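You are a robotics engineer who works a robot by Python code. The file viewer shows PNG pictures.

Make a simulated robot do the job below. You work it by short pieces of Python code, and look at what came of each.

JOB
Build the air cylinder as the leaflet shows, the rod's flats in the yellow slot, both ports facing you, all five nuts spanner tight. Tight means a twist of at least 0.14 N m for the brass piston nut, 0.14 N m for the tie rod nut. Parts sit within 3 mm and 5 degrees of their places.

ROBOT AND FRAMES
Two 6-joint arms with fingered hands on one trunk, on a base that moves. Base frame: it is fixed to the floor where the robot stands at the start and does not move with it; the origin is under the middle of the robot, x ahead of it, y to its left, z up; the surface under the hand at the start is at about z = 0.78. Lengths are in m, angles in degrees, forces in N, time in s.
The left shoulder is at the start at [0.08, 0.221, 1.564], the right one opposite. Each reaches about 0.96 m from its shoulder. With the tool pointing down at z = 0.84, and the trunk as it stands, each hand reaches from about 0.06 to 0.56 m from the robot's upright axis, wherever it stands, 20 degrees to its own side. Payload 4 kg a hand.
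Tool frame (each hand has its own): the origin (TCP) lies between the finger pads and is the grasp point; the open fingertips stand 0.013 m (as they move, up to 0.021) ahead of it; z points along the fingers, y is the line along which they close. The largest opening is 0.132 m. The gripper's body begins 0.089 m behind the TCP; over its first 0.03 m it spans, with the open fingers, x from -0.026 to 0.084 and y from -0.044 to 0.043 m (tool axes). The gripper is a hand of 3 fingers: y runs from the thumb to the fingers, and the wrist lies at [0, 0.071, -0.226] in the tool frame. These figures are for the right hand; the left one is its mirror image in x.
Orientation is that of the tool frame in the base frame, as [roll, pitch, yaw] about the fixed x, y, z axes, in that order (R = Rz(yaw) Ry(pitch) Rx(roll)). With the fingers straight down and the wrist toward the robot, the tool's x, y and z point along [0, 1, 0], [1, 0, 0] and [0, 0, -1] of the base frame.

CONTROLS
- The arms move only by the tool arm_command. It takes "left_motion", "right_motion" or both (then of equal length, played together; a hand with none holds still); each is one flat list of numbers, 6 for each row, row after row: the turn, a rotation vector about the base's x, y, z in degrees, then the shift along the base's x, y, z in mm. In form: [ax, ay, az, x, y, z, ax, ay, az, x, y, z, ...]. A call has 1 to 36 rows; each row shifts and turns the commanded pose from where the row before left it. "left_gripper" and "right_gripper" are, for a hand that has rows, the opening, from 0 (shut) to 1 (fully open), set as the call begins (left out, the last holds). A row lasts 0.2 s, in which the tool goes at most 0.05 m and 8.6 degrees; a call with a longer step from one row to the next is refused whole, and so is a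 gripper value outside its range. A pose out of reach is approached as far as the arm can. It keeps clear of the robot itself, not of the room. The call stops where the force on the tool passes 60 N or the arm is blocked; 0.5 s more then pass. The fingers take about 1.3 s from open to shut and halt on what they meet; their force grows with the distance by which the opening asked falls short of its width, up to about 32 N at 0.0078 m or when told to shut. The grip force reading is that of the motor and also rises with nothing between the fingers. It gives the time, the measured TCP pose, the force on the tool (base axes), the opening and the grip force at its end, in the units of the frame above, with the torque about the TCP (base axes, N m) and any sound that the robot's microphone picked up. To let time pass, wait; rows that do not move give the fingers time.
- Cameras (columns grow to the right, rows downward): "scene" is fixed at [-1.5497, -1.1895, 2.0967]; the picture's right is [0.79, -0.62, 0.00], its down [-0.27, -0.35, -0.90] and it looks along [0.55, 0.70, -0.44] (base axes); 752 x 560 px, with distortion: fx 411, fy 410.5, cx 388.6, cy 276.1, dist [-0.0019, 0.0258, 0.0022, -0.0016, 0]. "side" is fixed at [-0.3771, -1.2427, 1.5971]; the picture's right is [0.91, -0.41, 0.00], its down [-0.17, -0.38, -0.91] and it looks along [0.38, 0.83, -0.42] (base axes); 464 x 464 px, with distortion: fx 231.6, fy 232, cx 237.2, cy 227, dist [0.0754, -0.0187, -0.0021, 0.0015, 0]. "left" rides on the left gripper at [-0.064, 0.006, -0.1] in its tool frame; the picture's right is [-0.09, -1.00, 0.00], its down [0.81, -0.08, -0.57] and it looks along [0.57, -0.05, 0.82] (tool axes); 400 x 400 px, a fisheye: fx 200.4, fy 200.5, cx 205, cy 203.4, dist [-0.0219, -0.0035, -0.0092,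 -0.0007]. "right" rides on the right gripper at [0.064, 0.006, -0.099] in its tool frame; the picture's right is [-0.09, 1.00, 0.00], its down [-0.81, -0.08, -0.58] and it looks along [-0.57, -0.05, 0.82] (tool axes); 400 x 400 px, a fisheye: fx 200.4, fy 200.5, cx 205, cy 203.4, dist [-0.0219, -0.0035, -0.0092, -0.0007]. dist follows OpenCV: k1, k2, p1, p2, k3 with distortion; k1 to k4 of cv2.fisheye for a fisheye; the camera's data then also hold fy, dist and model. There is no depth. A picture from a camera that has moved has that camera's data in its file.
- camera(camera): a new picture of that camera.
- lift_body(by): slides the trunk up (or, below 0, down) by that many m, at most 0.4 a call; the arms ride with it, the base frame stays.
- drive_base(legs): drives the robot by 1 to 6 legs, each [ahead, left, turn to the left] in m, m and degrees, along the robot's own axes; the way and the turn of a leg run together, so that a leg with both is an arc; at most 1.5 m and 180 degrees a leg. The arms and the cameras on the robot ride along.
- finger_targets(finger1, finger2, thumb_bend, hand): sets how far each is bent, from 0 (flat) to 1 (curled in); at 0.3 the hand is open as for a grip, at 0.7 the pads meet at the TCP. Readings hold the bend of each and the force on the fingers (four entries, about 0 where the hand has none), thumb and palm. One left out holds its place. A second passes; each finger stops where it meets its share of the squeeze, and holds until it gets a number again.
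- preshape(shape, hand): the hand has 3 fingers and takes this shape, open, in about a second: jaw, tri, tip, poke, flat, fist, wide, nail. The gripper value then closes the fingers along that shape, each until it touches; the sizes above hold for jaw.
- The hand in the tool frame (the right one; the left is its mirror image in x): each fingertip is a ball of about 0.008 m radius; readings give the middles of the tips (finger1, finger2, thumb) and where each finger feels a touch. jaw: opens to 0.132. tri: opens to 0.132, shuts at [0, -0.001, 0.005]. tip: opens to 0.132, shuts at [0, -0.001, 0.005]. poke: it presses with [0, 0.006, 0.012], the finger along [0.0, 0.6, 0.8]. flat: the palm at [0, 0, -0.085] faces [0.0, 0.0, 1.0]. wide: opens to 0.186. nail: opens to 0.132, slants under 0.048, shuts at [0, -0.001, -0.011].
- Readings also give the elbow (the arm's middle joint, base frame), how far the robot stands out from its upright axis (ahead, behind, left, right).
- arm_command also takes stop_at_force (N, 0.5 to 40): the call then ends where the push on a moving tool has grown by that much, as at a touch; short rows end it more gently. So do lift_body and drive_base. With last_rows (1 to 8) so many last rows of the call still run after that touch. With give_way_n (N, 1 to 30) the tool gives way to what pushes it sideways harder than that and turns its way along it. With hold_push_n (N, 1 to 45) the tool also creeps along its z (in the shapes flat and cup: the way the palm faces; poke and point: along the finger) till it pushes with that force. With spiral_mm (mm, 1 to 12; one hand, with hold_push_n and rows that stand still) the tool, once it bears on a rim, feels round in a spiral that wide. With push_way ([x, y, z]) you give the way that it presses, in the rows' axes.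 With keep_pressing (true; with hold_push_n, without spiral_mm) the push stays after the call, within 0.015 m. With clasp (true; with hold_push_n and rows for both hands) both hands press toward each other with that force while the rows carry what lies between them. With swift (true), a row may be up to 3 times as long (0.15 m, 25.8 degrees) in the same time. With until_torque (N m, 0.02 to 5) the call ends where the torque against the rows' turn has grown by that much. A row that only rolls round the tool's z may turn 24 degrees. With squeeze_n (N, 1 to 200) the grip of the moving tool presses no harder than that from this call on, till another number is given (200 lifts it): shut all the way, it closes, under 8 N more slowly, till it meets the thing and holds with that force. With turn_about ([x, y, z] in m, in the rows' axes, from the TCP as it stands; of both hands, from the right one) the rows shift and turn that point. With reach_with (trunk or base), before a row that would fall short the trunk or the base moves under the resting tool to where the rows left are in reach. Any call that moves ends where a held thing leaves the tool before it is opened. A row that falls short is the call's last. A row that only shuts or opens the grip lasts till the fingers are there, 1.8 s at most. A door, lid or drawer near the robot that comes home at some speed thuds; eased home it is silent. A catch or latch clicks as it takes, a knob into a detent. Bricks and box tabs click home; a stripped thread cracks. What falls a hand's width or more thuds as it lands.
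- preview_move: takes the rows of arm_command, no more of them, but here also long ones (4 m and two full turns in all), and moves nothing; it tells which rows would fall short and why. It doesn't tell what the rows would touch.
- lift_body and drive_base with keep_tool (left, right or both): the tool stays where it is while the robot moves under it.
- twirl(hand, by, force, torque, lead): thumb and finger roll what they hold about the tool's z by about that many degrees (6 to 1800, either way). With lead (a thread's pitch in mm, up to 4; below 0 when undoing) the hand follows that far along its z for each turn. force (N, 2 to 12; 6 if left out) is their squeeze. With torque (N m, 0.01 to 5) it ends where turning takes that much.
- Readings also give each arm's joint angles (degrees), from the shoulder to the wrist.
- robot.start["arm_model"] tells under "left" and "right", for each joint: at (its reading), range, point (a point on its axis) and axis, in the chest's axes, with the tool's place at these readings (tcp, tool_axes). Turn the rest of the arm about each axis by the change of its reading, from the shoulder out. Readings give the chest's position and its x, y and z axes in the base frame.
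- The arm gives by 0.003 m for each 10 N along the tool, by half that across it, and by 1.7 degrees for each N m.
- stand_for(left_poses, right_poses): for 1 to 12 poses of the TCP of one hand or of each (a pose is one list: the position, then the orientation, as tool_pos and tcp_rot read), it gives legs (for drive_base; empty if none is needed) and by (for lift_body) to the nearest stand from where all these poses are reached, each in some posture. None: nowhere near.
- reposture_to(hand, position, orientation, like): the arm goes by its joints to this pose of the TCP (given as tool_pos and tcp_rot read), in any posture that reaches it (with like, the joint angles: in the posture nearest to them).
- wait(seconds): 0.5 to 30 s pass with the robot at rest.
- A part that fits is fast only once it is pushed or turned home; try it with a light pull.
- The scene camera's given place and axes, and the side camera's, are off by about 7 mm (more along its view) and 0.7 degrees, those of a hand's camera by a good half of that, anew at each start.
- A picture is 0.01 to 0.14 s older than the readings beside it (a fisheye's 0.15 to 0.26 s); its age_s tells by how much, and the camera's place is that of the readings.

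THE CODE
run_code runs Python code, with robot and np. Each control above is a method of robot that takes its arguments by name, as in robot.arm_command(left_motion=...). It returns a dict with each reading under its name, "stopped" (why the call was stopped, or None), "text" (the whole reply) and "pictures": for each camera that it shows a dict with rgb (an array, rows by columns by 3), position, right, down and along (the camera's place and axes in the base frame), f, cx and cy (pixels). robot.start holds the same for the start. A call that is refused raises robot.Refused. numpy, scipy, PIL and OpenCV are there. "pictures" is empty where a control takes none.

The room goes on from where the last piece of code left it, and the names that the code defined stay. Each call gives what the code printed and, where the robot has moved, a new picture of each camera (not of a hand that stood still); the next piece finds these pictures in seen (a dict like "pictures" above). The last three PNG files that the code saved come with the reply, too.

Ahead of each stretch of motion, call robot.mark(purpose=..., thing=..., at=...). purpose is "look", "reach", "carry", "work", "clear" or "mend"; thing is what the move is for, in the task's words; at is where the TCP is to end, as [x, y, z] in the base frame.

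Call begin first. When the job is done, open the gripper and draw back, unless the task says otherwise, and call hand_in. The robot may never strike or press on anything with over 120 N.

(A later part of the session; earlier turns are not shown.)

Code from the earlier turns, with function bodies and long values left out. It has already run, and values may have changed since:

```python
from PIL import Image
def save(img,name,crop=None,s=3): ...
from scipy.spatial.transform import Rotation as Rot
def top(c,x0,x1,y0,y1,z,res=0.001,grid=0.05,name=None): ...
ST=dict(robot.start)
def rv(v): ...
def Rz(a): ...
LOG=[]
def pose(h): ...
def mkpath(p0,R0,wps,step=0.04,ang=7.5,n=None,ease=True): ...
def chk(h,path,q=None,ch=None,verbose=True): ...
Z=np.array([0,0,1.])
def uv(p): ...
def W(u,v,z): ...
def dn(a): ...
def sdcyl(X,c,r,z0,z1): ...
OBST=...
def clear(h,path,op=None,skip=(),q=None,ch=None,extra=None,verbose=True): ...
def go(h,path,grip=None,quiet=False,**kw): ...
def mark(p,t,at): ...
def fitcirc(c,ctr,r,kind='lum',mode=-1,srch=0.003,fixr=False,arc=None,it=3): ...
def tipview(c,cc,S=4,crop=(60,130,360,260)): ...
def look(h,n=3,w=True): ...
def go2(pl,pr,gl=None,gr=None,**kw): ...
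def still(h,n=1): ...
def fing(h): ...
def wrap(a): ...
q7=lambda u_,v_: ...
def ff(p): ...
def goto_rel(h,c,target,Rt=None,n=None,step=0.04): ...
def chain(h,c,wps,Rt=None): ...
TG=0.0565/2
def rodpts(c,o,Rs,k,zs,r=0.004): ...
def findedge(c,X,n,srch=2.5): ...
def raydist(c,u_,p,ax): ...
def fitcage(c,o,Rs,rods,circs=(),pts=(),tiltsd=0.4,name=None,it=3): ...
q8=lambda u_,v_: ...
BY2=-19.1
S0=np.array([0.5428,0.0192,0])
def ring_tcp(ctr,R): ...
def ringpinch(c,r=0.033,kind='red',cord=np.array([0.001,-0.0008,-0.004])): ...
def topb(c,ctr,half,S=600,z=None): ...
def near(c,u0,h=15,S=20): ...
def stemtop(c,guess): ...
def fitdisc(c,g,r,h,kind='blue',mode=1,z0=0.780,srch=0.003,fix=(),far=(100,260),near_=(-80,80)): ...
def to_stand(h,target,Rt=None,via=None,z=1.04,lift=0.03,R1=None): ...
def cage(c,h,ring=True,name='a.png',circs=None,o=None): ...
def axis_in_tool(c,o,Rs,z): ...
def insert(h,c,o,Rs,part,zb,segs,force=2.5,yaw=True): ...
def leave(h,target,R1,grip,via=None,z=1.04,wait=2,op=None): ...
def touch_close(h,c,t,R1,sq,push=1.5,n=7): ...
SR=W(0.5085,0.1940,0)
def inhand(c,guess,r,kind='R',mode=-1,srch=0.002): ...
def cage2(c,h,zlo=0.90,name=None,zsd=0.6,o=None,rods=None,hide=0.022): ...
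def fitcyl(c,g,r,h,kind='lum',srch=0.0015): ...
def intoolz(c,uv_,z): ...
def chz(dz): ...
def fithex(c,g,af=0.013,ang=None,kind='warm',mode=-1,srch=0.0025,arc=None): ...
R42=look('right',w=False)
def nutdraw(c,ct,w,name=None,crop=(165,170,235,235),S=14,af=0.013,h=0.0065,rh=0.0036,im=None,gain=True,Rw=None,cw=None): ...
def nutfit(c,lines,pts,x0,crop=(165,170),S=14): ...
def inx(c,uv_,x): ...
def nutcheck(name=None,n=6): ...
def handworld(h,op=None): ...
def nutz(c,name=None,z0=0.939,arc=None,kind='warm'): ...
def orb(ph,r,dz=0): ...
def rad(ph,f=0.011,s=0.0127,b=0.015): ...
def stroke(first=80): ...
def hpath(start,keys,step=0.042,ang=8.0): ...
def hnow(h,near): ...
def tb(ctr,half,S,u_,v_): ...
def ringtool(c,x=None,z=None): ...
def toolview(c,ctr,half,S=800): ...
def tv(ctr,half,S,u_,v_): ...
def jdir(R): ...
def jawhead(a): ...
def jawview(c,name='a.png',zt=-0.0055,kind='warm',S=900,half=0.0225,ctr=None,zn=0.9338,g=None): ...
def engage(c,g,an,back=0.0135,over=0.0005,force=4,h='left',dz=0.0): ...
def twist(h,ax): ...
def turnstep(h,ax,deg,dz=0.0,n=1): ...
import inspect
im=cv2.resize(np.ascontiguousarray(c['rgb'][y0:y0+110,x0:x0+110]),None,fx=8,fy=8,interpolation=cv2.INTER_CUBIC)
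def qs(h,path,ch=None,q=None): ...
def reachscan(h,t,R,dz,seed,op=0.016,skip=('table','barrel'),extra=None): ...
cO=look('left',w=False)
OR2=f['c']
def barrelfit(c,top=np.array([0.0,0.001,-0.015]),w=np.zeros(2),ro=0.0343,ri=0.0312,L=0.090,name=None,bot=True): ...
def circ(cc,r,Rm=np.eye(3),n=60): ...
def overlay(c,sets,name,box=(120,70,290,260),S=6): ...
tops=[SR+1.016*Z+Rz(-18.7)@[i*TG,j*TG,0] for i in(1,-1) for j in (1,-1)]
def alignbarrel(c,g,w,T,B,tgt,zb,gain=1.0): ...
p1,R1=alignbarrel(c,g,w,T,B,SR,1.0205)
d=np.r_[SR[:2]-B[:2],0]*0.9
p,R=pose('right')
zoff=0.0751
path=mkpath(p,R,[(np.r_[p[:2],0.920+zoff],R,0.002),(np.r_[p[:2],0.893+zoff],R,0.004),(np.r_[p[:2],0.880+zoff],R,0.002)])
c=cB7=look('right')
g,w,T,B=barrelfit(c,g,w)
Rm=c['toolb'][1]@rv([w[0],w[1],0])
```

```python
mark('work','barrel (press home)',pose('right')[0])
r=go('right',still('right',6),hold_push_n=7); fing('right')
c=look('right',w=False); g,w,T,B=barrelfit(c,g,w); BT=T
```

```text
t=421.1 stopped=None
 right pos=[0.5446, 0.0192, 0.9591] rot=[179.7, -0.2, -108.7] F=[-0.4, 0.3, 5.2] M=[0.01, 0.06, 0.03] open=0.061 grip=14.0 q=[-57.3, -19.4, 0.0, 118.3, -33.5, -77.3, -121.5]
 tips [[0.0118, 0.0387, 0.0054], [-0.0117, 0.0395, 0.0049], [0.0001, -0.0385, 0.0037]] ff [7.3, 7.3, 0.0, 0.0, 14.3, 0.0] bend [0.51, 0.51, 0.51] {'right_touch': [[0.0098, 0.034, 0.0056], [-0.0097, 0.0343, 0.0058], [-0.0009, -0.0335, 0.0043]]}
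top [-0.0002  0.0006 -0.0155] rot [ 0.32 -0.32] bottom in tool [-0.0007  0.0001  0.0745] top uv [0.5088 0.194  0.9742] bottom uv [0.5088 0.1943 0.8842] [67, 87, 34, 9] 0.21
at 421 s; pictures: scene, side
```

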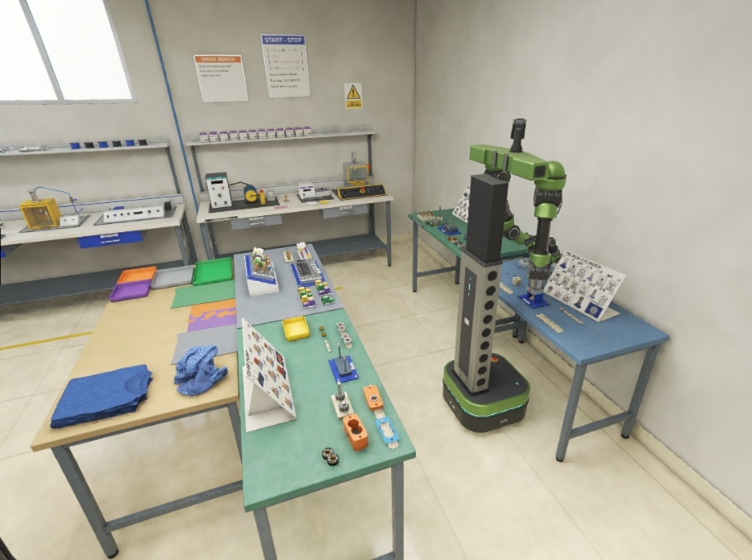

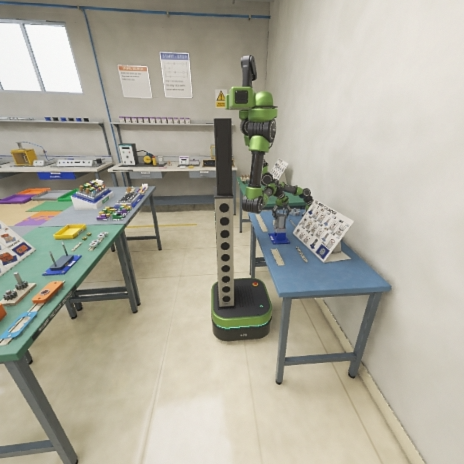

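```python
print(type(R42), R42.keys() if hasattr(R42,'keys') else '')
save(R42['rgb'],'a.png',s=2)
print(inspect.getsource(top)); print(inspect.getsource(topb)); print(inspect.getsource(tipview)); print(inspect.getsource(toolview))
print(type(LOG), len(LOG), (list(LOG.keys())[-40:] if hasattr(LOG,'keys') else LOG[-3:]))
WS=[np.array(x) for x in [(0.5726,-0.1645,0.789),(0.559,-0.205,0.789),(0.547,-0.240,0.789),(0.5335,-0.2838,0.789)]]
print([uv(x) for x in WS])
```

```text
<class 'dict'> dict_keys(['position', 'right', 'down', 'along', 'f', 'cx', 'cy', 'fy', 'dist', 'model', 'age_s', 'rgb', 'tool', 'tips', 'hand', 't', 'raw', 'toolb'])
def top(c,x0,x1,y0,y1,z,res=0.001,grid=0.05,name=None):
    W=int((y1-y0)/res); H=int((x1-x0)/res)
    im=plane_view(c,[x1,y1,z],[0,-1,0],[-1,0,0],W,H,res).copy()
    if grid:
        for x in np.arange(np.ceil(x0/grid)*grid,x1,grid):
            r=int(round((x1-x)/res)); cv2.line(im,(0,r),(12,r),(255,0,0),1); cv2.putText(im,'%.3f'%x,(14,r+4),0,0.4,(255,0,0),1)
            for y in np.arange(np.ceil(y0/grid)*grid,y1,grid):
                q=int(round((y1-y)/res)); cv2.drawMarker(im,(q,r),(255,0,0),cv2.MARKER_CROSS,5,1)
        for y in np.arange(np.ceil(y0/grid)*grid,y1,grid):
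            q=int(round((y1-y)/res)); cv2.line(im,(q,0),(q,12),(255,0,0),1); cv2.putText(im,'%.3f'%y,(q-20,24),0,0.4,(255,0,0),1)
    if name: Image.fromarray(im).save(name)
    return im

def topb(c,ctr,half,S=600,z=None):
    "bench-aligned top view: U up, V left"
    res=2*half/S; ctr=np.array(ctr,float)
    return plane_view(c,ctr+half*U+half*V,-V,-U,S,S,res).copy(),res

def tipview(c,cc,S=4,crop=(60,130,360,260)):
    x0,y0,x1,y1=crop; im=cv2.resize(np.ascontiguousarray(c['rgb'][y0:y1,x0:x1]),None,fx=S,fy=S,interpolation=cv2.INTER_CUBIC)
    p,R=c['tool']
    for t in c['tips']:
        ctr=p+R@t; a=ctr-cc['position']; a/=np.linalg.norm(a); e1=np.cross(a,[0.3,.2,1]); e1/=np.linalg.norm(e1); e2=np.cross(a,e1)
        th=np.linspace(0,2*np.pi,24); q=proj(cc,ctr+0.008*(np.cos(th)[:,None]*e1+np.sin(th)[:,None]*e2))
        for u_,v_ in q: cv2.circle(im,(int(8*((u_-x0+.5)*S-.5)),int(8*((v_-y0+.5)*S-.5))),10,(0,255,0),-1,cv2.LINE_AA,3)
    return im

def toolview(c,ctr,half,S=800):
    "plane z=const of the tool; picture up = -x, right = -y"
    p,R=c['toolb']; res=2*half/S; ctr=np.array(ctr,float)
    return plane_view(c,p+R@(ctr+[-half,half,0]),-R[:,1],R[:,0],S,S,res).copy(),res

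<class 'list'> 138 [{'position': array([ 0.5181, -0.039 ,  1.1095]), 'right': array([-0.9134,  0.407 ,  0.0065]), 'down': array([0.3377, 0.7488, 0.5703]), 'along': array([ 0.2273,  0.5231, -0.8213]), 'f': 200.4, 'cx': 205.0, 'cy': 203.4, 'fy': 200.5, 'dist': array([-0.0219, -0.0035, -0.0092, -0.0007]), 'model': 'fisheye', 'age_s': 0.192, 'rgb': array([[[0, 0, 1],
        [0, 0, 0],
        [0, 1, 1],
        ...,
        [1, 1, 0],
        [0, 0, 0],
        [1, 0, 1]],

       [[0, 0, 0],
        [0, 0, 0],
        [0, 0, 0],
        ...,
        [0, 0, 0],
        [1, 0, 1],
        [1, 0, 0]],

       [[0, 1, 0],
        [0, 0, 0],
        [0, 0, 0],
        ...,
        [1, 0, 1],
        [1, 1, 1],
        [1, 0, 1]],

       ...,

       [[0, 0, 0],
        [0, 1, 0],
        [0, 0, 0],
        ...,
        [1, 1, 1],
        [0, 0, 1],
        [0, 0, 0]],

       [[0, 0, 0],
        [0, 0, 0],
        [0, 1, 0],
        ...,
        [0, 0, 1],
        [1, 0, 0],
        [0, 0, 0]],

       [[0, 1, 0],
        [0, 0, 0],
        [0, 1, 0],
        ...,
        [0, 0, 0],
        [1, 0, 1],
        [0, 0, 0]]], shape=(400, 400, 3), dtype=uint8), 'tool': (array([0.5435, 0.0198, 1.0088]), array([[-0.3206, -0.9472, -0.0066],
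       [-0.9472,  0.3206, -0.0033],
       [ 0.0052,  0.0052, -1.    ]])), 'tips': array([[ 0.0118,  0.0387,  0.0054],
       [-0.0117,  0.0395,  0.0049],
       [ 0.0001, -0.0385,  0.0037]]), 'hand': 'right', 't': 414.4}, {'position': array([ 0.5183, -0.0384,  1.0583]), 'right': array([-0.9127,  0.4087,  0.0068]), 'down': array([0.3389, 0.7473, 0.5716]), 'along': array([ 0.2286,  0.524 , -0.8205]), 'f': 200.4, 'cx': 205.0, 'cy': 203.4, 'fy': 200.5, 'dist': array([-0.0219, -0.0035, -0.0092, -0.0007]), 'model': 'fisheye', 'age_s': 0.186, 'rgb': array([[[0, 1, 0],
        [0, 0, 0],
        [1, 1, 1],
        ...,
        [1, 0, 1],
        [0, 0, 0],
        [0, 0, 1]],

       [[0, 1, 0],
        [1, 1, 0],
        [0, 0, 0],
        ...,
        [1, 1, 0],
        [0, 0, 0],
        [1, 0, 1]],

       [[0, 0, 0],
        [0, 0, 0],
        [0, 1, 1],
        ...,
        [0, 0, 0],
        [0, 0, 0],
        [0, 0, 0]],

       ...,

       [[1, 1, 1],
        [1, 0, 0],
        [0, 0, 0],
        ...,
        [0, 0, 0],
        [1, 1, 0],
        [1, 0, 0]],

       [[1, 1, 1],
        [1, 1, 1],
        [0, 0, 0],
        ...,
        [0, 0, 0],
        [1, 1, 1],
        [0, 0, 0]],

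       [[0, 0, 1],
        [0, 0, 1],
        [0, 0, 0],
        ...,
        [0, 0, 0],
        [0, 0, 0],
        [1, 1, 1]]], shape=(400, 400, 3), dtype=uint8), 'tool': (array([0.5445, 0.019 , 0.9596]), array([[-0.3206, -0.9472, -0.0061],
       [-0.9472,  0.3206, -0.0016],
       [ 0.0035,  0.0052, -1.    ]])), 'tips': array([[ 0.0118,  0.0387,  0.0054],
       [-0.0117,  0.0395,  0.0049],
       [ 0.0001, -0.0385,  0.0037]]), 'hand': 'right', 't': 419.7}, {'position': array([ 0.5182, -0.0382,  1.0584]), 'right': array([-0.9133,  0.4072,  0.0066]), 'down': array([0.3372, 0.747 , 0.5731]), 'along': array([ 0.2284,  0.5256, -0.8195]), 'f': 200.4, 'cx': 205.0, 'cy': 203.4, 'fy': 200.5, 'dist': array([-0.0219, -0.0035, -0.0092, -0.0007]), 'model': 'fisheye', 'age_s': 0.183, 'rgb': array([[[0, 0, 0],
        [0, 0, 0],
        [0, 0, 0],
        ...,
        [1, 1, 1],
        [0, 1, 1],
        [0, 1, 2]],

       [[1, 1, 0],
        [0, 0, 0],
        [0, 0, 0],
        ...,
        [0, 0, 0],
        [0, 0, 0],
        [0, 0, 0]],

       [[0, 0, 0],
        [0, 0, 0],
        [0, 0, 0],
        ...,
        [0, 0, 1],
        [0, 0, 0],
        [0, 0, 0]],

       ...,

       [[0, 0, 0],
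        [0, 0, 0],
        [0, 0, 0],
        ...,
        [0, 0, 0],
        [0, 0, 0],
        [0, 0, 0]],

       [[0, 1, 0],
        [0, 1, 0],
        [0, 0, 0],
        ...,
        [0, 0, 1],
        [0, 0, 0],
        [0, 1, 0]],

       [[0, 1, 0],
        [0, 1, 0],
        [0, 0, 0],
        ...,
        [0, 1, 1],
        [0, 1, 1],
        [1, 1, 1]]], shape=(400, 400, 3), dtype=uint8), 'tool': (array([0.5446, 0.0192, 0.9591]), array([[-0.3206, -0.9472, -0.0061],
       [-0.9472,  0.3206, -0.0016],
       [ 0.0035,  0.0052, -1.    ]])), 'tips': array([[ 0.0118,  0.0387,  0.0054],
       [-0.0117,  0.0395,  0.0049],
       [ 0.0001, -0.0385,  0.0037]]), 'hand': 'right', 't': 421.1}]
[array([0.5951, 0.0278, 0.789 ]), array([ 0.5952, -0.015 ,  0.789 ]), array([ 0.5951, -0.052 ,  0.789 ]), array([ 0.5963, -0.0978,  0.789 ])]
at 421 s; pictures: a.png
```

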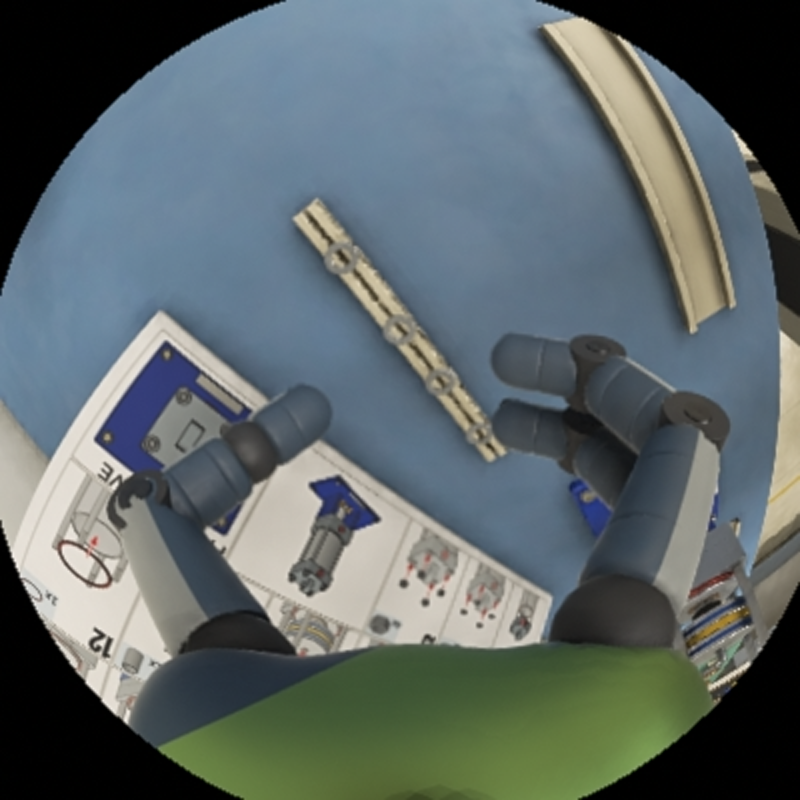

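```python
for i,e in enumerate(LOG):
    t=e['tips']
    if t[0,1]-t[2,1]<0.045: print(i,e['hand'],e['t'],np.round(e['tool'][0],3),np.round(t*1000,1).tolist())
im,res=topb(R42,W(0.595,-0.035,0.789),0.10,1000); Image.fromarray(im).save('a.png')
```

```text
14 left 22.4 [1.076 0.392 0.803] [[-11.8, 18.1, 4.0], [11.6, 17.4, 5.0], [-0.3, -18.5, 3.7]]
18 right 30.7 [ 0.731 -0.527  0.809] [[12.5, 16.3, -10.5], [-11.4, 16.5, -11.5], [-0.5, -17.2, -10.8]]
19 right 35.4 [ 0.732 -0.529  0.78 ] [[11.9, 5.6, -10.8], [-11.8, 5.6, -9.8], [0.9, -5.7, -13.2]]
20 right 36.9 [ 0.732 -0.528  0.8  ] [[11.9, 5.6, -10.8], [-11.8, 5.6, -9.8], [-0.7, -6.0, -11.7]]
21 left 44.7 [0.544 0.024 1.051] [[-11.8, 18.1, 4.0], [11.6, 17.4, 5.0], [-0.3, -18.5, 3.7]]
22 right 44.7 [ 0.556 -0.295  0.991] [[11.9, 5.6, -10.8], [-12.4, 5.1, -9.4], [-0.7, -6.0, -11.7]]
23 left 49.9 [0.541 0.02  0.945] [[-11.8, 18.1, 4.0], [11.6, 17.4, 5.0], [-0.3, -18.5, 3.7]]
24 left 54.5 [0.545 0.02  0.91 ] [[-11.8, 18.1, 4.0], [11.6, 17.4, 5.0], [-0.3, -18.5, 3.7]]
26 right 57.9 [ 0.556 -0.295  0.991] [[11.5, 6.0, -9.7], [-11.8, 5.2, -9.7], [0.0, -6.0, -13.0]]
27 right 64.0 [0.515 0.03  1.038] [[12.3, 4.2, -10.0], [-11.8, 3.9, -11.0], [-0.4, -6.2, -11.9]]
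29 right 64.5 [0.515 0.03  1.038] [[12.3, 5.6, -11.3], [-11.9, 6.7, -10.0], [-0.1, -4.1, -13.0]]
30 right 65.0 [0.515 0.03  1.038] [[12.3, 5.6, -11.3], [-11.9, 6.7, -10.0], [-0.1, -4.1, -13.0]]
31 right 65.5 [0.515 0.03  1.038] [[12.3, 5.6, -11.3], [-11.9, 6.7, -10.0], [-0.1, -4.1, -13.0]]
32 right 66.0 [0.515 0.03  1.038] [[12.3, 5.6, -11.3], [-11.9, 4.6, -10.2], [0.3, -5.1, -11.9]]
33 right 66.0 [0.515 0.03  1.038] [[12.3, 5.6, -11.3], [-11.9, 4.6, -10.2], [0.3, -5.1, -11.9]]
34 right 72.6 [0.513 0.03  0.9  ] [[11.5, 5.5, -10.8], [-11.9, 4.6, -10.2], [0.3, -5.1, -11.9]]
35 right 76.4 [0.516 0.032 0.886] [[11.7, 14.9, -11.4], [-11.4, 15.5, -11.1], [0.0, -16.3, -12.4]]
37 left 82.3 [0.66  0.231 0.884] [[-11.8, 11.7, 5.0], [12.1, 14.5, 4.2], [0.0, -13.3, 3.6]]
38 left 84.1 [0.66  0.231 0.944] [[-11.8, 11.7, 5.0], [12.1, 14.5, 4.2], [0.1, -12.7, 3.8]]
39 right 84.1 [0.516 0.032 0.886] [[11.7, 14.9, -11.4], [-11.4, 15.5, -11.1], [0.0, -16.3, -12.4]]
40 right 85.7 [0.516 0.032 0.886] [[11.7, 14.9, -11.4], [-11.4, 15.5, -11.1], [0.0, -16.3, -12.4]]
41 left 85.7 [0.66  0.232 0.99 ] [[-11.8, 11.7, 5.0], [12.1, 14.5, 4.2], [0.1, -12.7, 3.8]]
42 right 87.2 [0.516 0.032 0.886] [[11.7, 14.9, -11.4], [-11.4, 15.5, -11.1], [0.0, -16.3, -12.4]]
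43 left 87.2 [0.659 0.231 0.99 ] [[-11.8, 11.7, 5.0], [12.1, 14.5, 4.2], [0.0, -12.4, 4.2]]
44 left 92.3 [0.657 0.233 0.885] [[-11.8, 11.7, 5.0], [12.1, 14.5, 4.2], [0.0, -12.9, 3.9]]
45 left 99.7 [0.661 0.229 0.886] [[-12.1, 15.2, 5.1], [11.9, 11.8, 5.8], [0.2, -13.8, 4.1]]
47 left 103.5 [0.544 0.018 1.041] [[-12.1, 15.2, 5.1], [11.6, 10.9, 4.5], [0.2, -12.8, 3.2]]
48 left 111.5 [0.544 0.017 0.903] [[-11.2, 14.0, 3.9], [11.6, 10.9, 4.5], [0.2, -12.8, 3.2]]
51 right 121.8 [ 0.472 -0.266  0.794] [[11.7, 17.2, 4.8], [-11.7, 16.0, 5.2], [0.2, -18.0, 3.6]]
53 right 125.7 [0.547 0.023 1.041] [[11.7, 17.2, 4.8], [-11.7, 16.0, 5.2], [0.2, -18.0, 3.6]]
54 right 128.0 [0.543 0.018 0.959] [[11.7, 17.2, 4.8], [-11.7, 16.0, 5.2], [0.2, -18.0, 3.6]]
55 right 133.3 [0.544 0.022 0.906] [[11.7, 17.2, 4.8], [-11.7, 16.0, 5.2], [0.2, -18.0, 3.6]]
64 right 170.3 [ 0.423 -0.446  0.802] [[12.0, 9.6, 5.1], [-12.3, 10.2, 5.0], [0.1, -9.8, 4.1]]
90 left 257.2 [1.064 0.32  0.832] [[-12.1, 21.9, 4.8], [12.5, 22.6, 4.1], [-0.7, -22.8, 4.0]]
92 left 260.5 [1.076 0.319 0.795] [[-11.8, 16.8, 4.6], [12.7, 18.7, 4.0], [0.1, -19.5, 5.0]]
93 left 266.8 [1.074 0.32  0.796] [[-12.1, 10.0, 5.6], [11.7, 10.0, 5.3], [-0.6, -12.4, 5.6]]
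94 left 266.8 [1.074 0.32  0.796] [[-12.1, 10.0, 5.6], [11.7, 10.0, 5.3], [-0.6, -12.4, 5.6]]
96 left 274.9 [1.078 0.321 0.781] [[-12.7, 16.0, -11.6], [12.8, 15.3, -10.4], [-0.5, -16.8, -11.9]]
97 left 277.9 [1.076 0.32  0.777] [[-12.6, 9.7, -11.8], [12.0, 9.2, -11.4], [0.4, -10.0, -13.3]]
98 left 280.0 [1.076 0.321 0.797] [[-11.9, 7.6, -9.1], [12.0, 8.3, -10.1], [0.0, -8.2, -13.0]]
99 left 289.2 [0.544 0.018 1.041] [[-11.9, 7.6, -9.1], [11.8, 7.7, -10.4], [-0.8, -6.9, -14.1]]
100 left 289.2 [0.544 0.018 1.041] [[-11.9, 7.6, -9.1], [11.8, 7.7, -10.4], [-0.8, -6.9, -14.1]]
101 left 291.7 [0.539 0.02  0.951] [[-11.9, 7.6, -9.1], [11.8, 7.7, -10.4], [-0.8, -6.9, -14.1]]
102 left 294.8 [0.542 0.021 0.938] [[-12.1, 8.0, -11.3], [11.8, 7.7, -10.4], [0.2, -9.1, -13.8]]
103 left 296.0 [0.541 0.018 0.938] [[-12.1, 8.0, -11.3], [11.8, 7.7, -10.4], [0.2, -9.1, -13.8]]
104 left 297.6 [0.542 0.02  0.938] [[-12.1, 8.0, -11.3], [11.8, 7.7, -10.4], [0.2, -9.1, -13.8]]
105 left 303.6 [0.54  0.022 0.933] [[-12.1, 8.0, -11.3], [11.8, 7.7, -10.4], [-0.6, -6.6, -14.5]]
106 left 306.4 [0.536 0.021 0.962] [[-11.8, 16.1, -11.4], [12.6, 15.8, -11.0], [-0.2, -17.6, -11.7]]
Traceback (most recent call last):
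  File "code187", line 2, in <module>
    t=e['tips']
      ~^^^^^^^^
KeyError: 'tips'
at 421 s; pictures: none, as the robot has not moved
```

```python
OBST['barrel']=lambda X:sdcyl(X,SR[:2],0.035,0.884,0.974)
p,R=pose('right'); a0=hnow('right',180)
up=mkpath(p,R,[(np.r_[p[:2],1.042],R,0.022)])
hov=W(0.595,0.022,0.84)
rest=hpath((up[-1][0],a0),[(W(0.53,0.115,1.04),175),(W(0.58,0.035,0.95),163),(hov,157)])
PR=still('right',2)+up+rest
res,q=clear('right',rest,op=0.084,q=chk('right',up,verbose=False)[0])
pb,Rb=cO['toolb']; pl,Rl=pose('left'); print(pl,cO['tool'][0])
RO=dn(150); tO=OR2+0.033*RO[:,1]
PL=mkpath(pl,Rl,[(np.r_[tO[:2],0.792]+(pl-pb),RO@Rb.T@Rl,0.004)])
PL=still('left',len(PR)-len(PL))+PL
mark('clear','barrel (right hand lets go; left hand reaches for the second O-ring)',hov)
r=go2(PL,PR,gl=0.125,gr=0.082/0.132,squeeze_n=200)
cO2=look('left'); cW=look('right',w=False)
save(cO2['rgb'],'l.png',(80,80,320,280),4); save(cW['rgb'],'r.png',(80,60,320,280),4); fing('left')
f=fitcirc(cO2,OR2,0.033,'red',0,0.005); p,R=cO2['toolb']; print('ring',f['c'],f['r'],f['rms'],f['n'],'in tool',R.T@(f['c']-p))
```

```text
right 8 rows; ikerr 0.0 jump 9 margin 12 [ -17  -19    0   98  -32  -51 -126] {'table': (0.042, 7), 'leaflet': (0.043, 7), 'cage': (0.01, 0), 'barrel': (0.051, 0)}
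[0.8934 0.1031 0.8261] [0.8918 0.104  0.8257]
t=426.9 stopped=None
 left pos=[0.8959, 0.1031, 0.7913] rot=[179.6, -0.2, -138.7] F=[0.3, 0.5, -0.2] M=[0.0, 0.01, 0.0] open=0.0164 grip=0.1 q=[0.1, 18.7, 0.0, 47.5, 33.8, -35.2, 127.3]
 right pos=[0.5693, -0.1695, 0.8373] rot=[179.7, 0.1, -131.8] F=[0.3, -0.7, 0.0] M=[-0.01, -0.05, 0.0] open=0.0806 grip=0.1 q=[-17.4, -19.4, 0.0, 97.9, -32.3, -50.8, -124.9]
 tips [[-0.0121, 0.0157, -0.0108], [0.0122, 0.016, -0.0111], [0.0006, -0.017, -0.0125]] ff [0.0, 0.1, 0.0, 0.1, 0.0, 0.1] bend [0.71, 0.71, 0.51] {'left_touch': [[-0.0152, 0.0054, -0.0032], [0.0088, 0.0052, -0.0034], [-0.0002, -0.0086, -0.0037]], 'the left tool went since the first touch': [-0.0005, 0.0017, -0.0056]}
ring [0.9163 0.0775 0.782 ] 0.032992802440364725 0.1213610509032334 59 in tool [ 0.0001 -0.0338  0.0096]
at 427 s; pictures: scene, right, left, side, l.png, r.png
```

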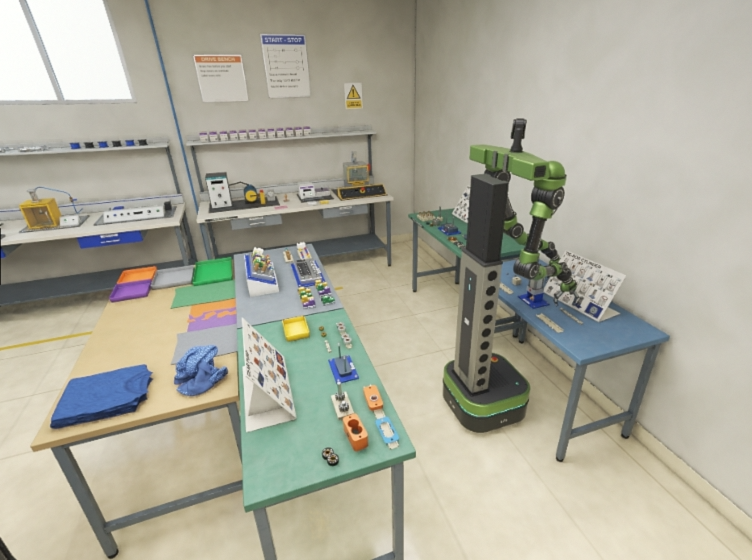

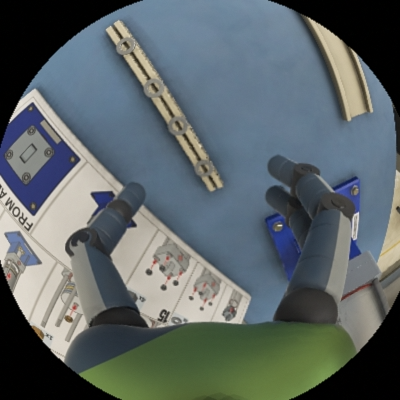

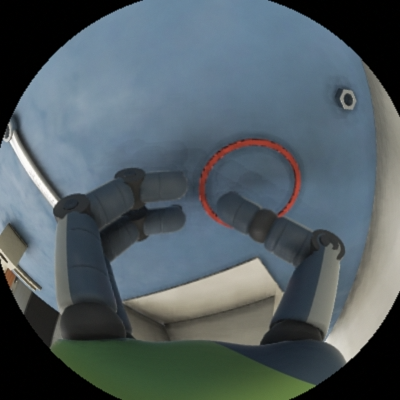

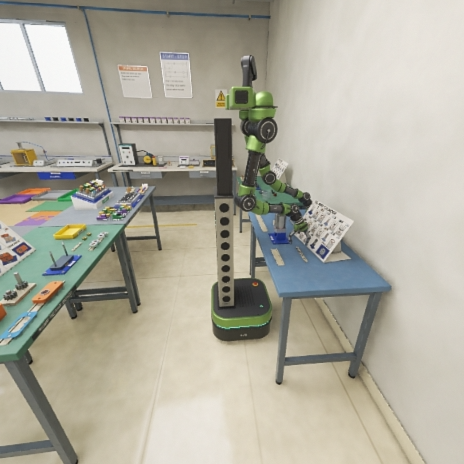

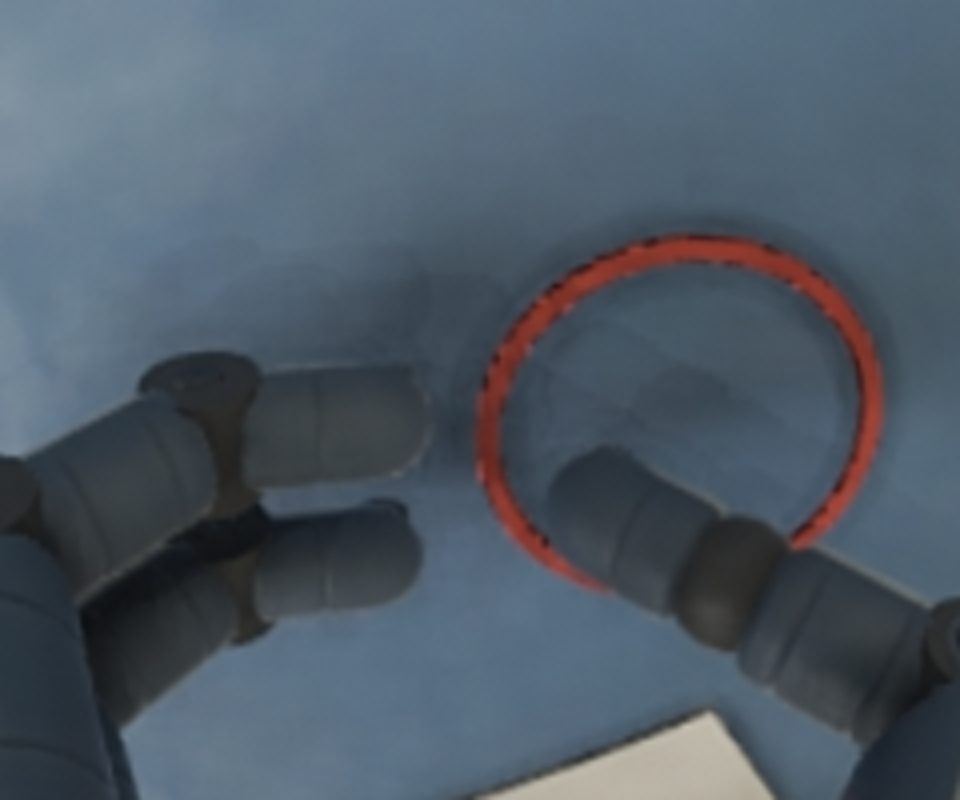

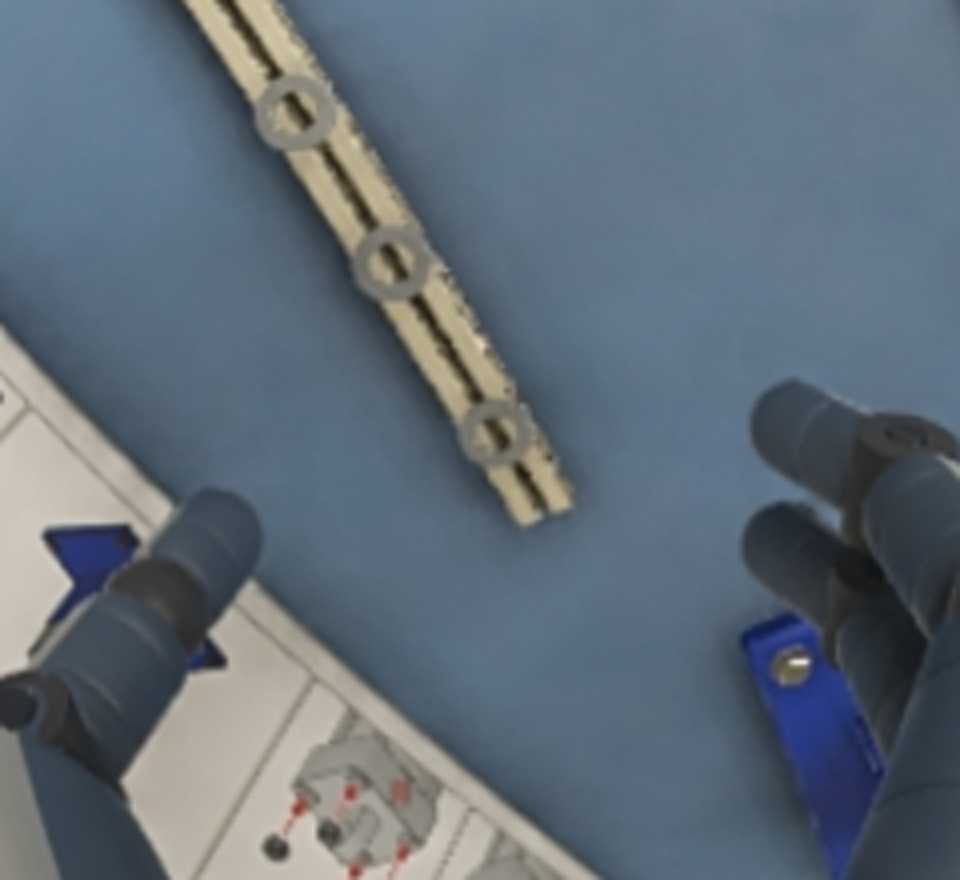

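```python
p,R=pose('left'); pb,Rb=cO2['toolb']
mark('reach','second O-ring',np.r_[p[:2],0.779])
r=go('left',mkpath(p,R,[(p+(0.783-pb[2])*Z-0.0005*R[:,1],R,0.003)]),quiet=True)
r=go('left',still('left',4),hold_push_n=3)
r=go('left',still('left',7),grip=0,squeeze_n=5,hold_push_n=3); fing('left')
p,R=pose('left')
mark('carry','second O-ring',W(0.5077,0.225,1.05))
r=go('left',mkpath(p,R,[(p+0.004*Z,R,0.002),(p+0.012*Z,R,0.004),(p+0.04*Z,R,0.008)])); fing('left')
cO3=look('left'); save(cO3['rgb'],'l.png',(80,80,340,300),4)
f=ringpinch(cO3); print(f['a'],f['ct'],np.round(Rot.from_matrix(f['Rt']).as_rotvec(degrees=True),1),f['rms'],f['n'],f['c'])
```

```text
t=429.7 stopped=None
 left pos=[0.8964, 0.1041, 0.7781] rot=[179.6, -0.2, -138.7] F=[-0.1, -1.1, -0.5] M=[0.01, 0.01, 0.0] open=0.0164 grip=0.0 q=[0.1, 20.8, 0.0, 41.5, 37.2, -32.1, 123.4]
t=431.8 stopped=None
 left pos=[0.8958, 0.1029, 0.7772] rot=[179.7, -0.1, -138.7] F=[0.7, 0.8, 2.9] M=[0.01, -0.01, 0.0] open=0.0002 grip=4.8 q=[0.1, 21.0, 0.0, 41.0, 37.5, -31.8, 122.9]
 tips [[-0.0123, 0.0057, -0.0105], [0.0119, 0.0056, -0.0114], [-0.0008, -0.0066, -0.0134]] ff [1.4, 2.5, 0.0, 0.0, 7.1, 0.0] bend [0.75, 0.75, 0.61] {'left_touch': [[-0.0068, 0.0001, -0.0051], [0.0071, 0.0001, -0.0041], [0.0013, -0.0021, -0.0043]], 'the left tool went since the first touch': [-0.0005, 0.0017, -0.0056]}
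t=433.8 stopped=None
 left pos=[0.8957, 0.1031, 0.8158] rot=[179.6, -0.2, -138.7] F=[0.0, -0.2, 0.9] M=[-0.01, 0.02, 0.0] open=0.0002 grip=5.3 q=[0.1, 16.1, 0.0, 55.8, 30.0, -40.1, 132.2]
 tips [[-0.0123, 0.0057, -0.0105], [0.0119, 0.0056, -0.0114], [-0.0008, -0.0066, -0.0134]] ff [1.3, 1.9, 0.0, 0.0, 4.6, 0.0] bend [0.75, 0.75, 0.61] {'left_touch': [[-0.0075, -0.0004, -0.0053], [0.0072, -0.0003, -0.0055], [0.0009, -0.0022, -0.0041]], 'the left tool went since the first touch': [-0.0005, 0.0017, -0.0056]}
-5 [-0.0004 -0.0349 -0.0061] [ 1.8  1.9 -2.9] 0.1412022766367274 81 [0.9181 0.0773 0.8221]
at 434 s; pictures: scene, left, side, l.png
```

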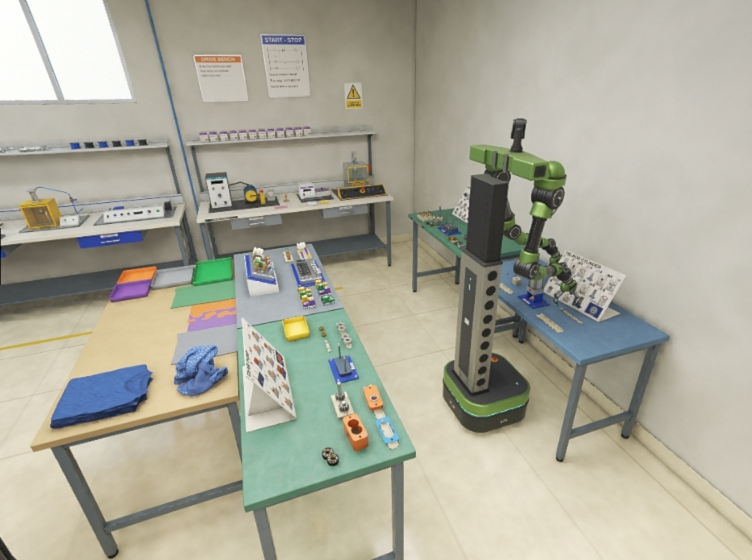

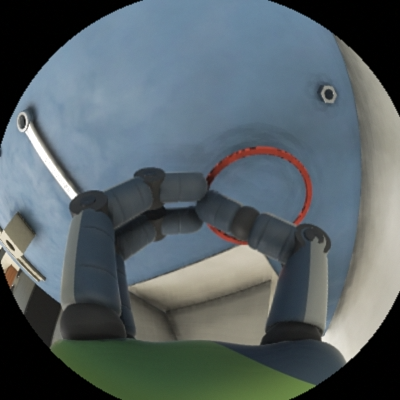

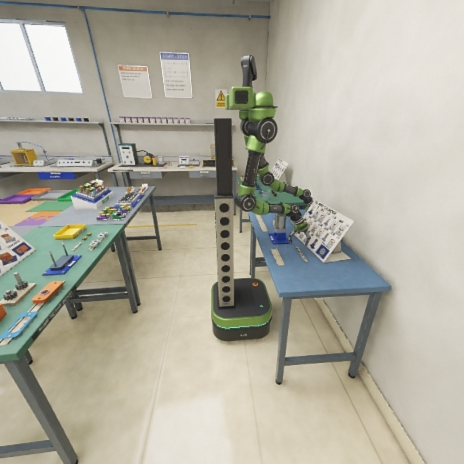

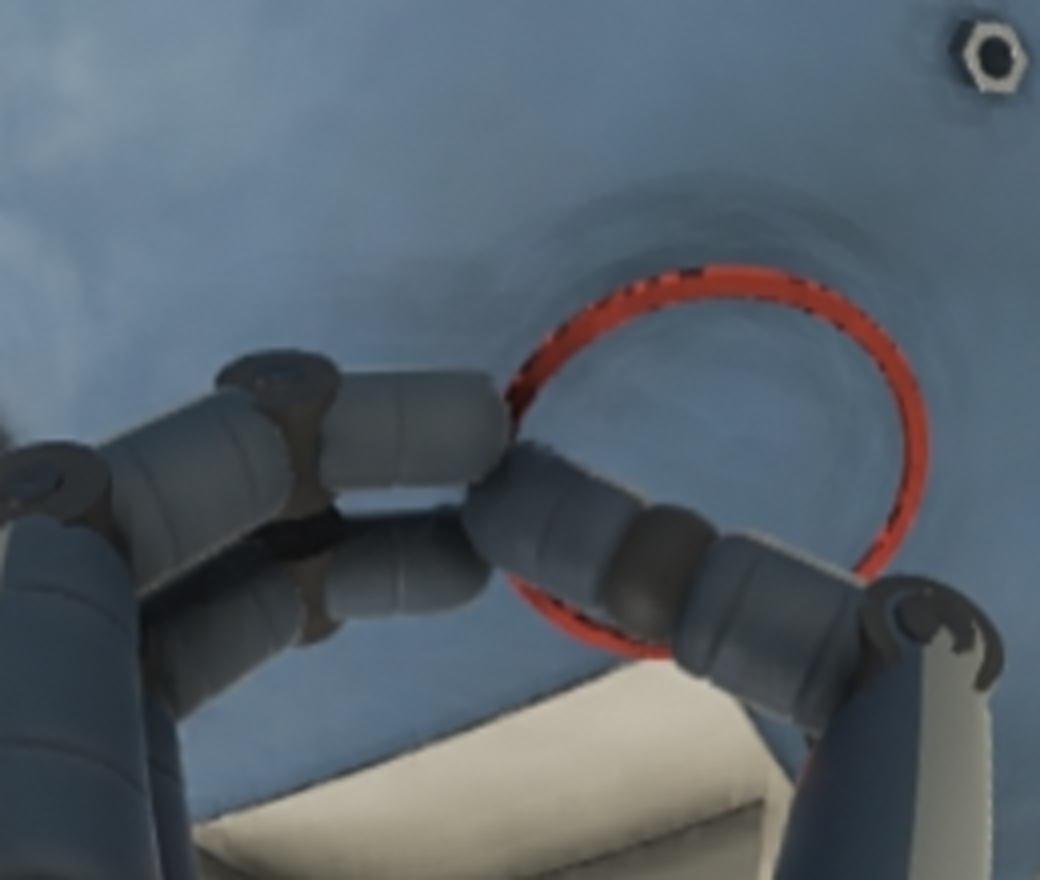

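```python
p,R=pose('left'); a0=hnow('left',150); ct=f['ct']
Rt=dn(89.6); tt=S0+1.038*Z-Rt@np.r_[ct[:2],0]
keys=[(W(0.755,0.405,0.865),150),(W(0.64,0.385,0.965),133),(W(0.545,0.31,1.036),104),(tt,89.6)]
P=hpath((p,a0),keys,step=0.032,ang=6)
RB=np.c_[circ(ct,0.033,n=12),np.full(12,0.003)]
res,q=clear('left',P,op=0.002,extra=RB)
mark('carry','second O-ring',tt)
r=go('left',P); fing('left')
cO4=look('left'); save(cO4['rgb'],'l.png',(80,60,340,300),4)
f=ringpinch(cO4); print(f['a'],f['ct'],np.round(Rot.from_matrix(f['Rt']).as_rotvec(degrees=True),1),f['rms'],f['n'],uv(f['c']))
```

```text
left 16 rows; ikerr 0.0 jump 9 margin 14 [-30 -19   0 131  34 -90 126] {'table': (0.036, 0), 'leaflet': (0.054, 5), 'cage': (0.006, 15), 'barrel': (0.046, 15)}
t=438.1 stopped=None
 left pos=[0.5543, 0.0521, 1.0377] rot=[-179.6, 0.3, 161.2] F=[0.4, 0.1, -0.3] M=[0.0, 0.0, -0.01] open=0.0002 grip=5.6 q=[-30.1, -20.1, 0.0, 132.2, 34.0, -89.0, 126.3]
 tips [[-0.0123, 0.0057, -0.0105], [0.0119, 0.0047, -0.0105], [0.0003, -0.0065, -0.0123]] ff [1.2, 1.8, 0.1, 0.0, 5.6, 0.0] bend [0.75, 0.76, 0.61] {'left_touch': [[-0.0073, -0.0001, -0.0054], [0.0067, 0.0002, -0.0046], [0.0008, -0.0021, -0.0049]], 'the left tool went since the first touch': [-0.0005, 0.0017, -0.0056]}
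-3 [-0.0017 -0.0346 -0.0062] [ 1.3  2.5 -2.9] 0.11514938906502167 80 [0.5083 0.1928 1.0444]
at 439 s; pictures: scene, left, side, l.png
```

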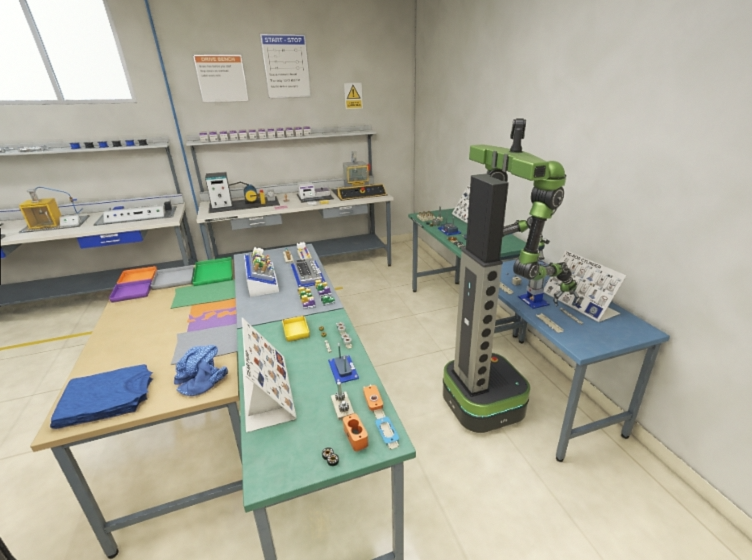

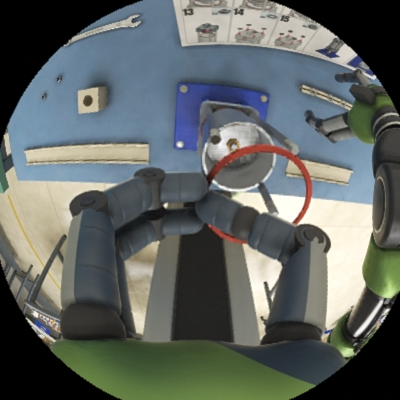

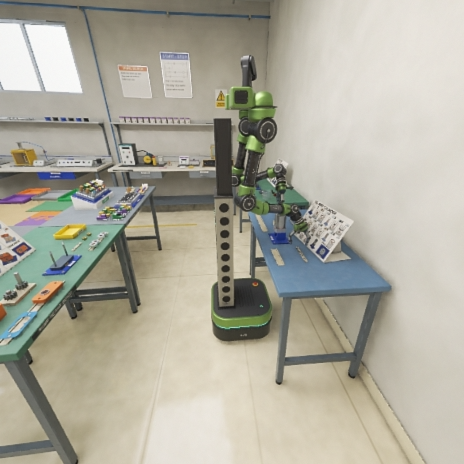

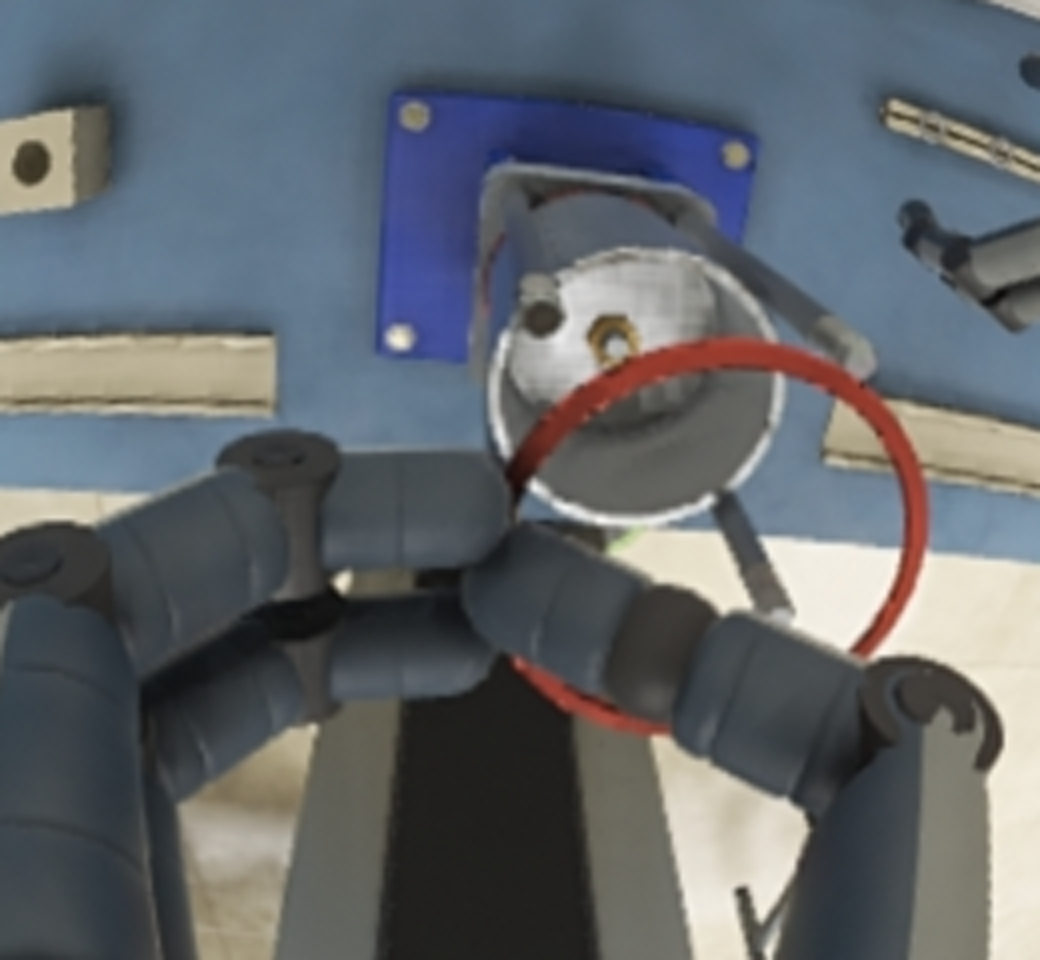

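```python
c=cO4
for z in (0.972,0.974,0.976):
    fo=fitcirc(c,S0+z*Z,0.0328,'lum',0,0.003,arc=[(60,250)]); print(z,uv(fo['c']),round(fo['r'],4),fo['rms'],fo['n'])
fo=fitcirc(c,S0+0.974*Z,0.0328,'lum',0,0.003,arc=[(60,250)])
topsL=[np.r_[fo['c'][:2],1.016]+Rz(BY2)@[i*TG,j*TG,0] for i in(1,-1) for j in (1,-1)]
overlay(c,[(circ(fo['c'],0.0328),(0,255,0)),(fo['pts'],(255,255,0)),(circ(f['c'],0.033,f['R']),(0,255,255))]+[(circ(t,0.004,n=14),(255,0,255)) for t in topsL],'l.png',(180,100,330,260),6)
```

```text
0.972 [0.5056 0.1917 0.972 ] 0.0332 0.10522820226251811 35
0.974 [0.5064 0.1921 0.974 ] 0.0328 0.10367469870000562 35
0.976 [0.5072 0.1926 0.976 ] 0.0324 0.10265513637349594 35
at 439 s; pictures: l.png
```

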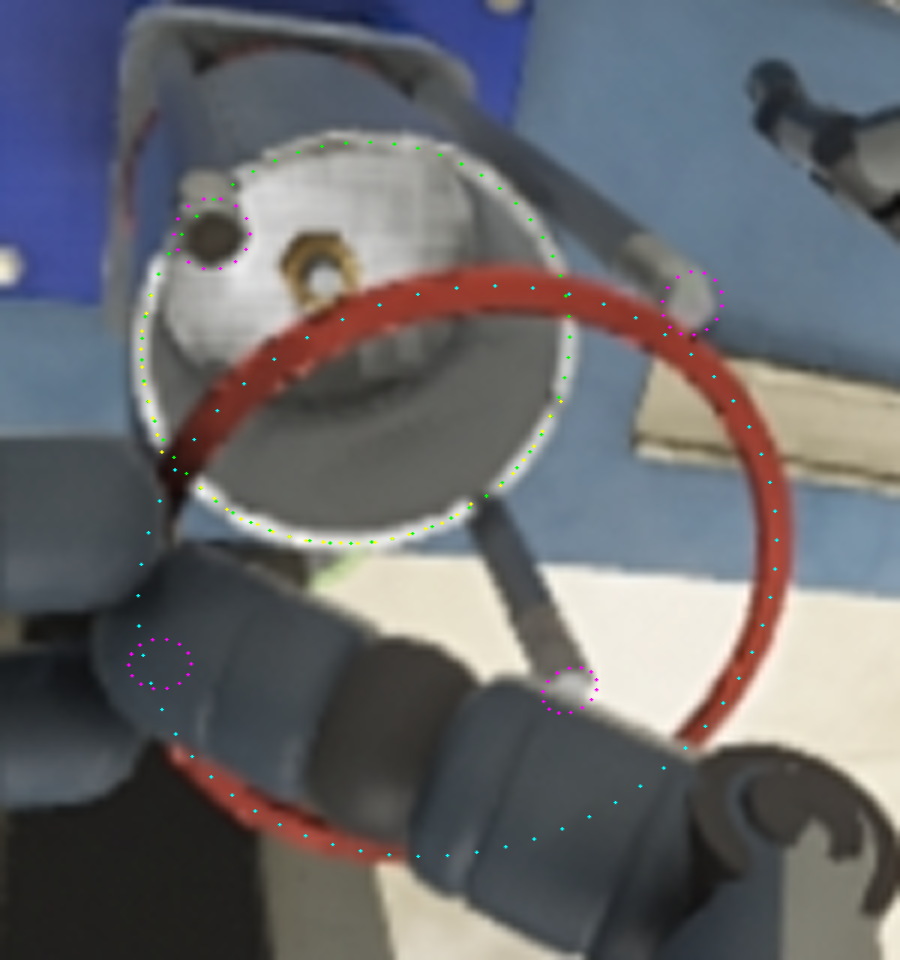

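```python
def ringalign(c,f,axis,zr,lev=0.5):
    pb,Rb=c['toolb']; p,R=pose('left'); d=uv(pb)-uv(f['c']); yaw=np.degrees(np.arctan2(d[0],d[1]))-0.4
    n=f['R'][:,2]; ax=np.cross(n,-Z); dR=Rz(yaw*0.9)@Rot.from_rotvec(ax*lev).as_matrix()
    newp=np.r_[axis[:2],zr]+dR@(pb-f['c']); print('yaw',round(yaw,2),'ring tilt',np.round(np.degrees(ax),2),'shift',uv(newp-pb))
    return p+(newp-pb),dR@R
p1,R1=ringalign(cO4,f,fo['c'],1.023)
mark('carry','second O-ring',np.r_[p1[:2],0.973])
r=go('left',mkpath(*pose('left'),[(p1,R1,0.006)]))
c=cO5=look('left'); f=ringpinch(c); print(f['ct'],np.round(Rot.from_matrix(f['Rt']).as_rotvec(degrees=True),1),f['rms'],f['n'],'ring',uv(f['c']),'tcp',uv(c['toolb'][0]))
fo=fitcirc(c,fo['c'],0.0328,'lum',0,0.003,arc=[(-120,250)]); print('rim',uv(fo['c']),round(fo['r'],4),fo['rms'],fo['n'])
topsL=[np.r_[fo['c'][:2],1.016]+Rz(BY2)@[i*TG,j*TG,0] for i in(1,-1) for j in (1,-1)]
overlay(c,[(circ(fo['c'],0.0328),(0,255,0)),(fo['pts'],(255,255,0)),(circ(f['c'],0.033,f['R']),(0,255,255))]+[(circ(t,0.004,n=14),(255,0,255)) for t in topsL],'l.png',(180,100,330,260),6)
```

```text
yaw -2.97 ring tilt [ 1.19 -2.64  0.  ] shift [-0.0001 -0.0005 -0.0208]
t=439.9 stopped=None
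 left pos=[0.5545, 0.0512, 1.0181] rot=[179.6, 1.4, 158.0] F=[0.3, 0.2, 0.7] M=[-0.01, -0.01, -0.02] open=0.0002 grip=4.9 q=[-31.1, -20.5, 0.0, 129.3, 33.7, -87.2, 122.2]
[-0.0018 -0.0345 -0.0062] [ 1.2  2.5 -2.9] 0.12268665006916202 80 ring [0.5064 0.1926 1.0239] tcp [0.5068 0.2272 1.0178]
rim [0.5066 0.1933 0.974 ] 0.0329 0.24584608233781113 51
at 440 s; pictures: scene, left, side, l.png
```

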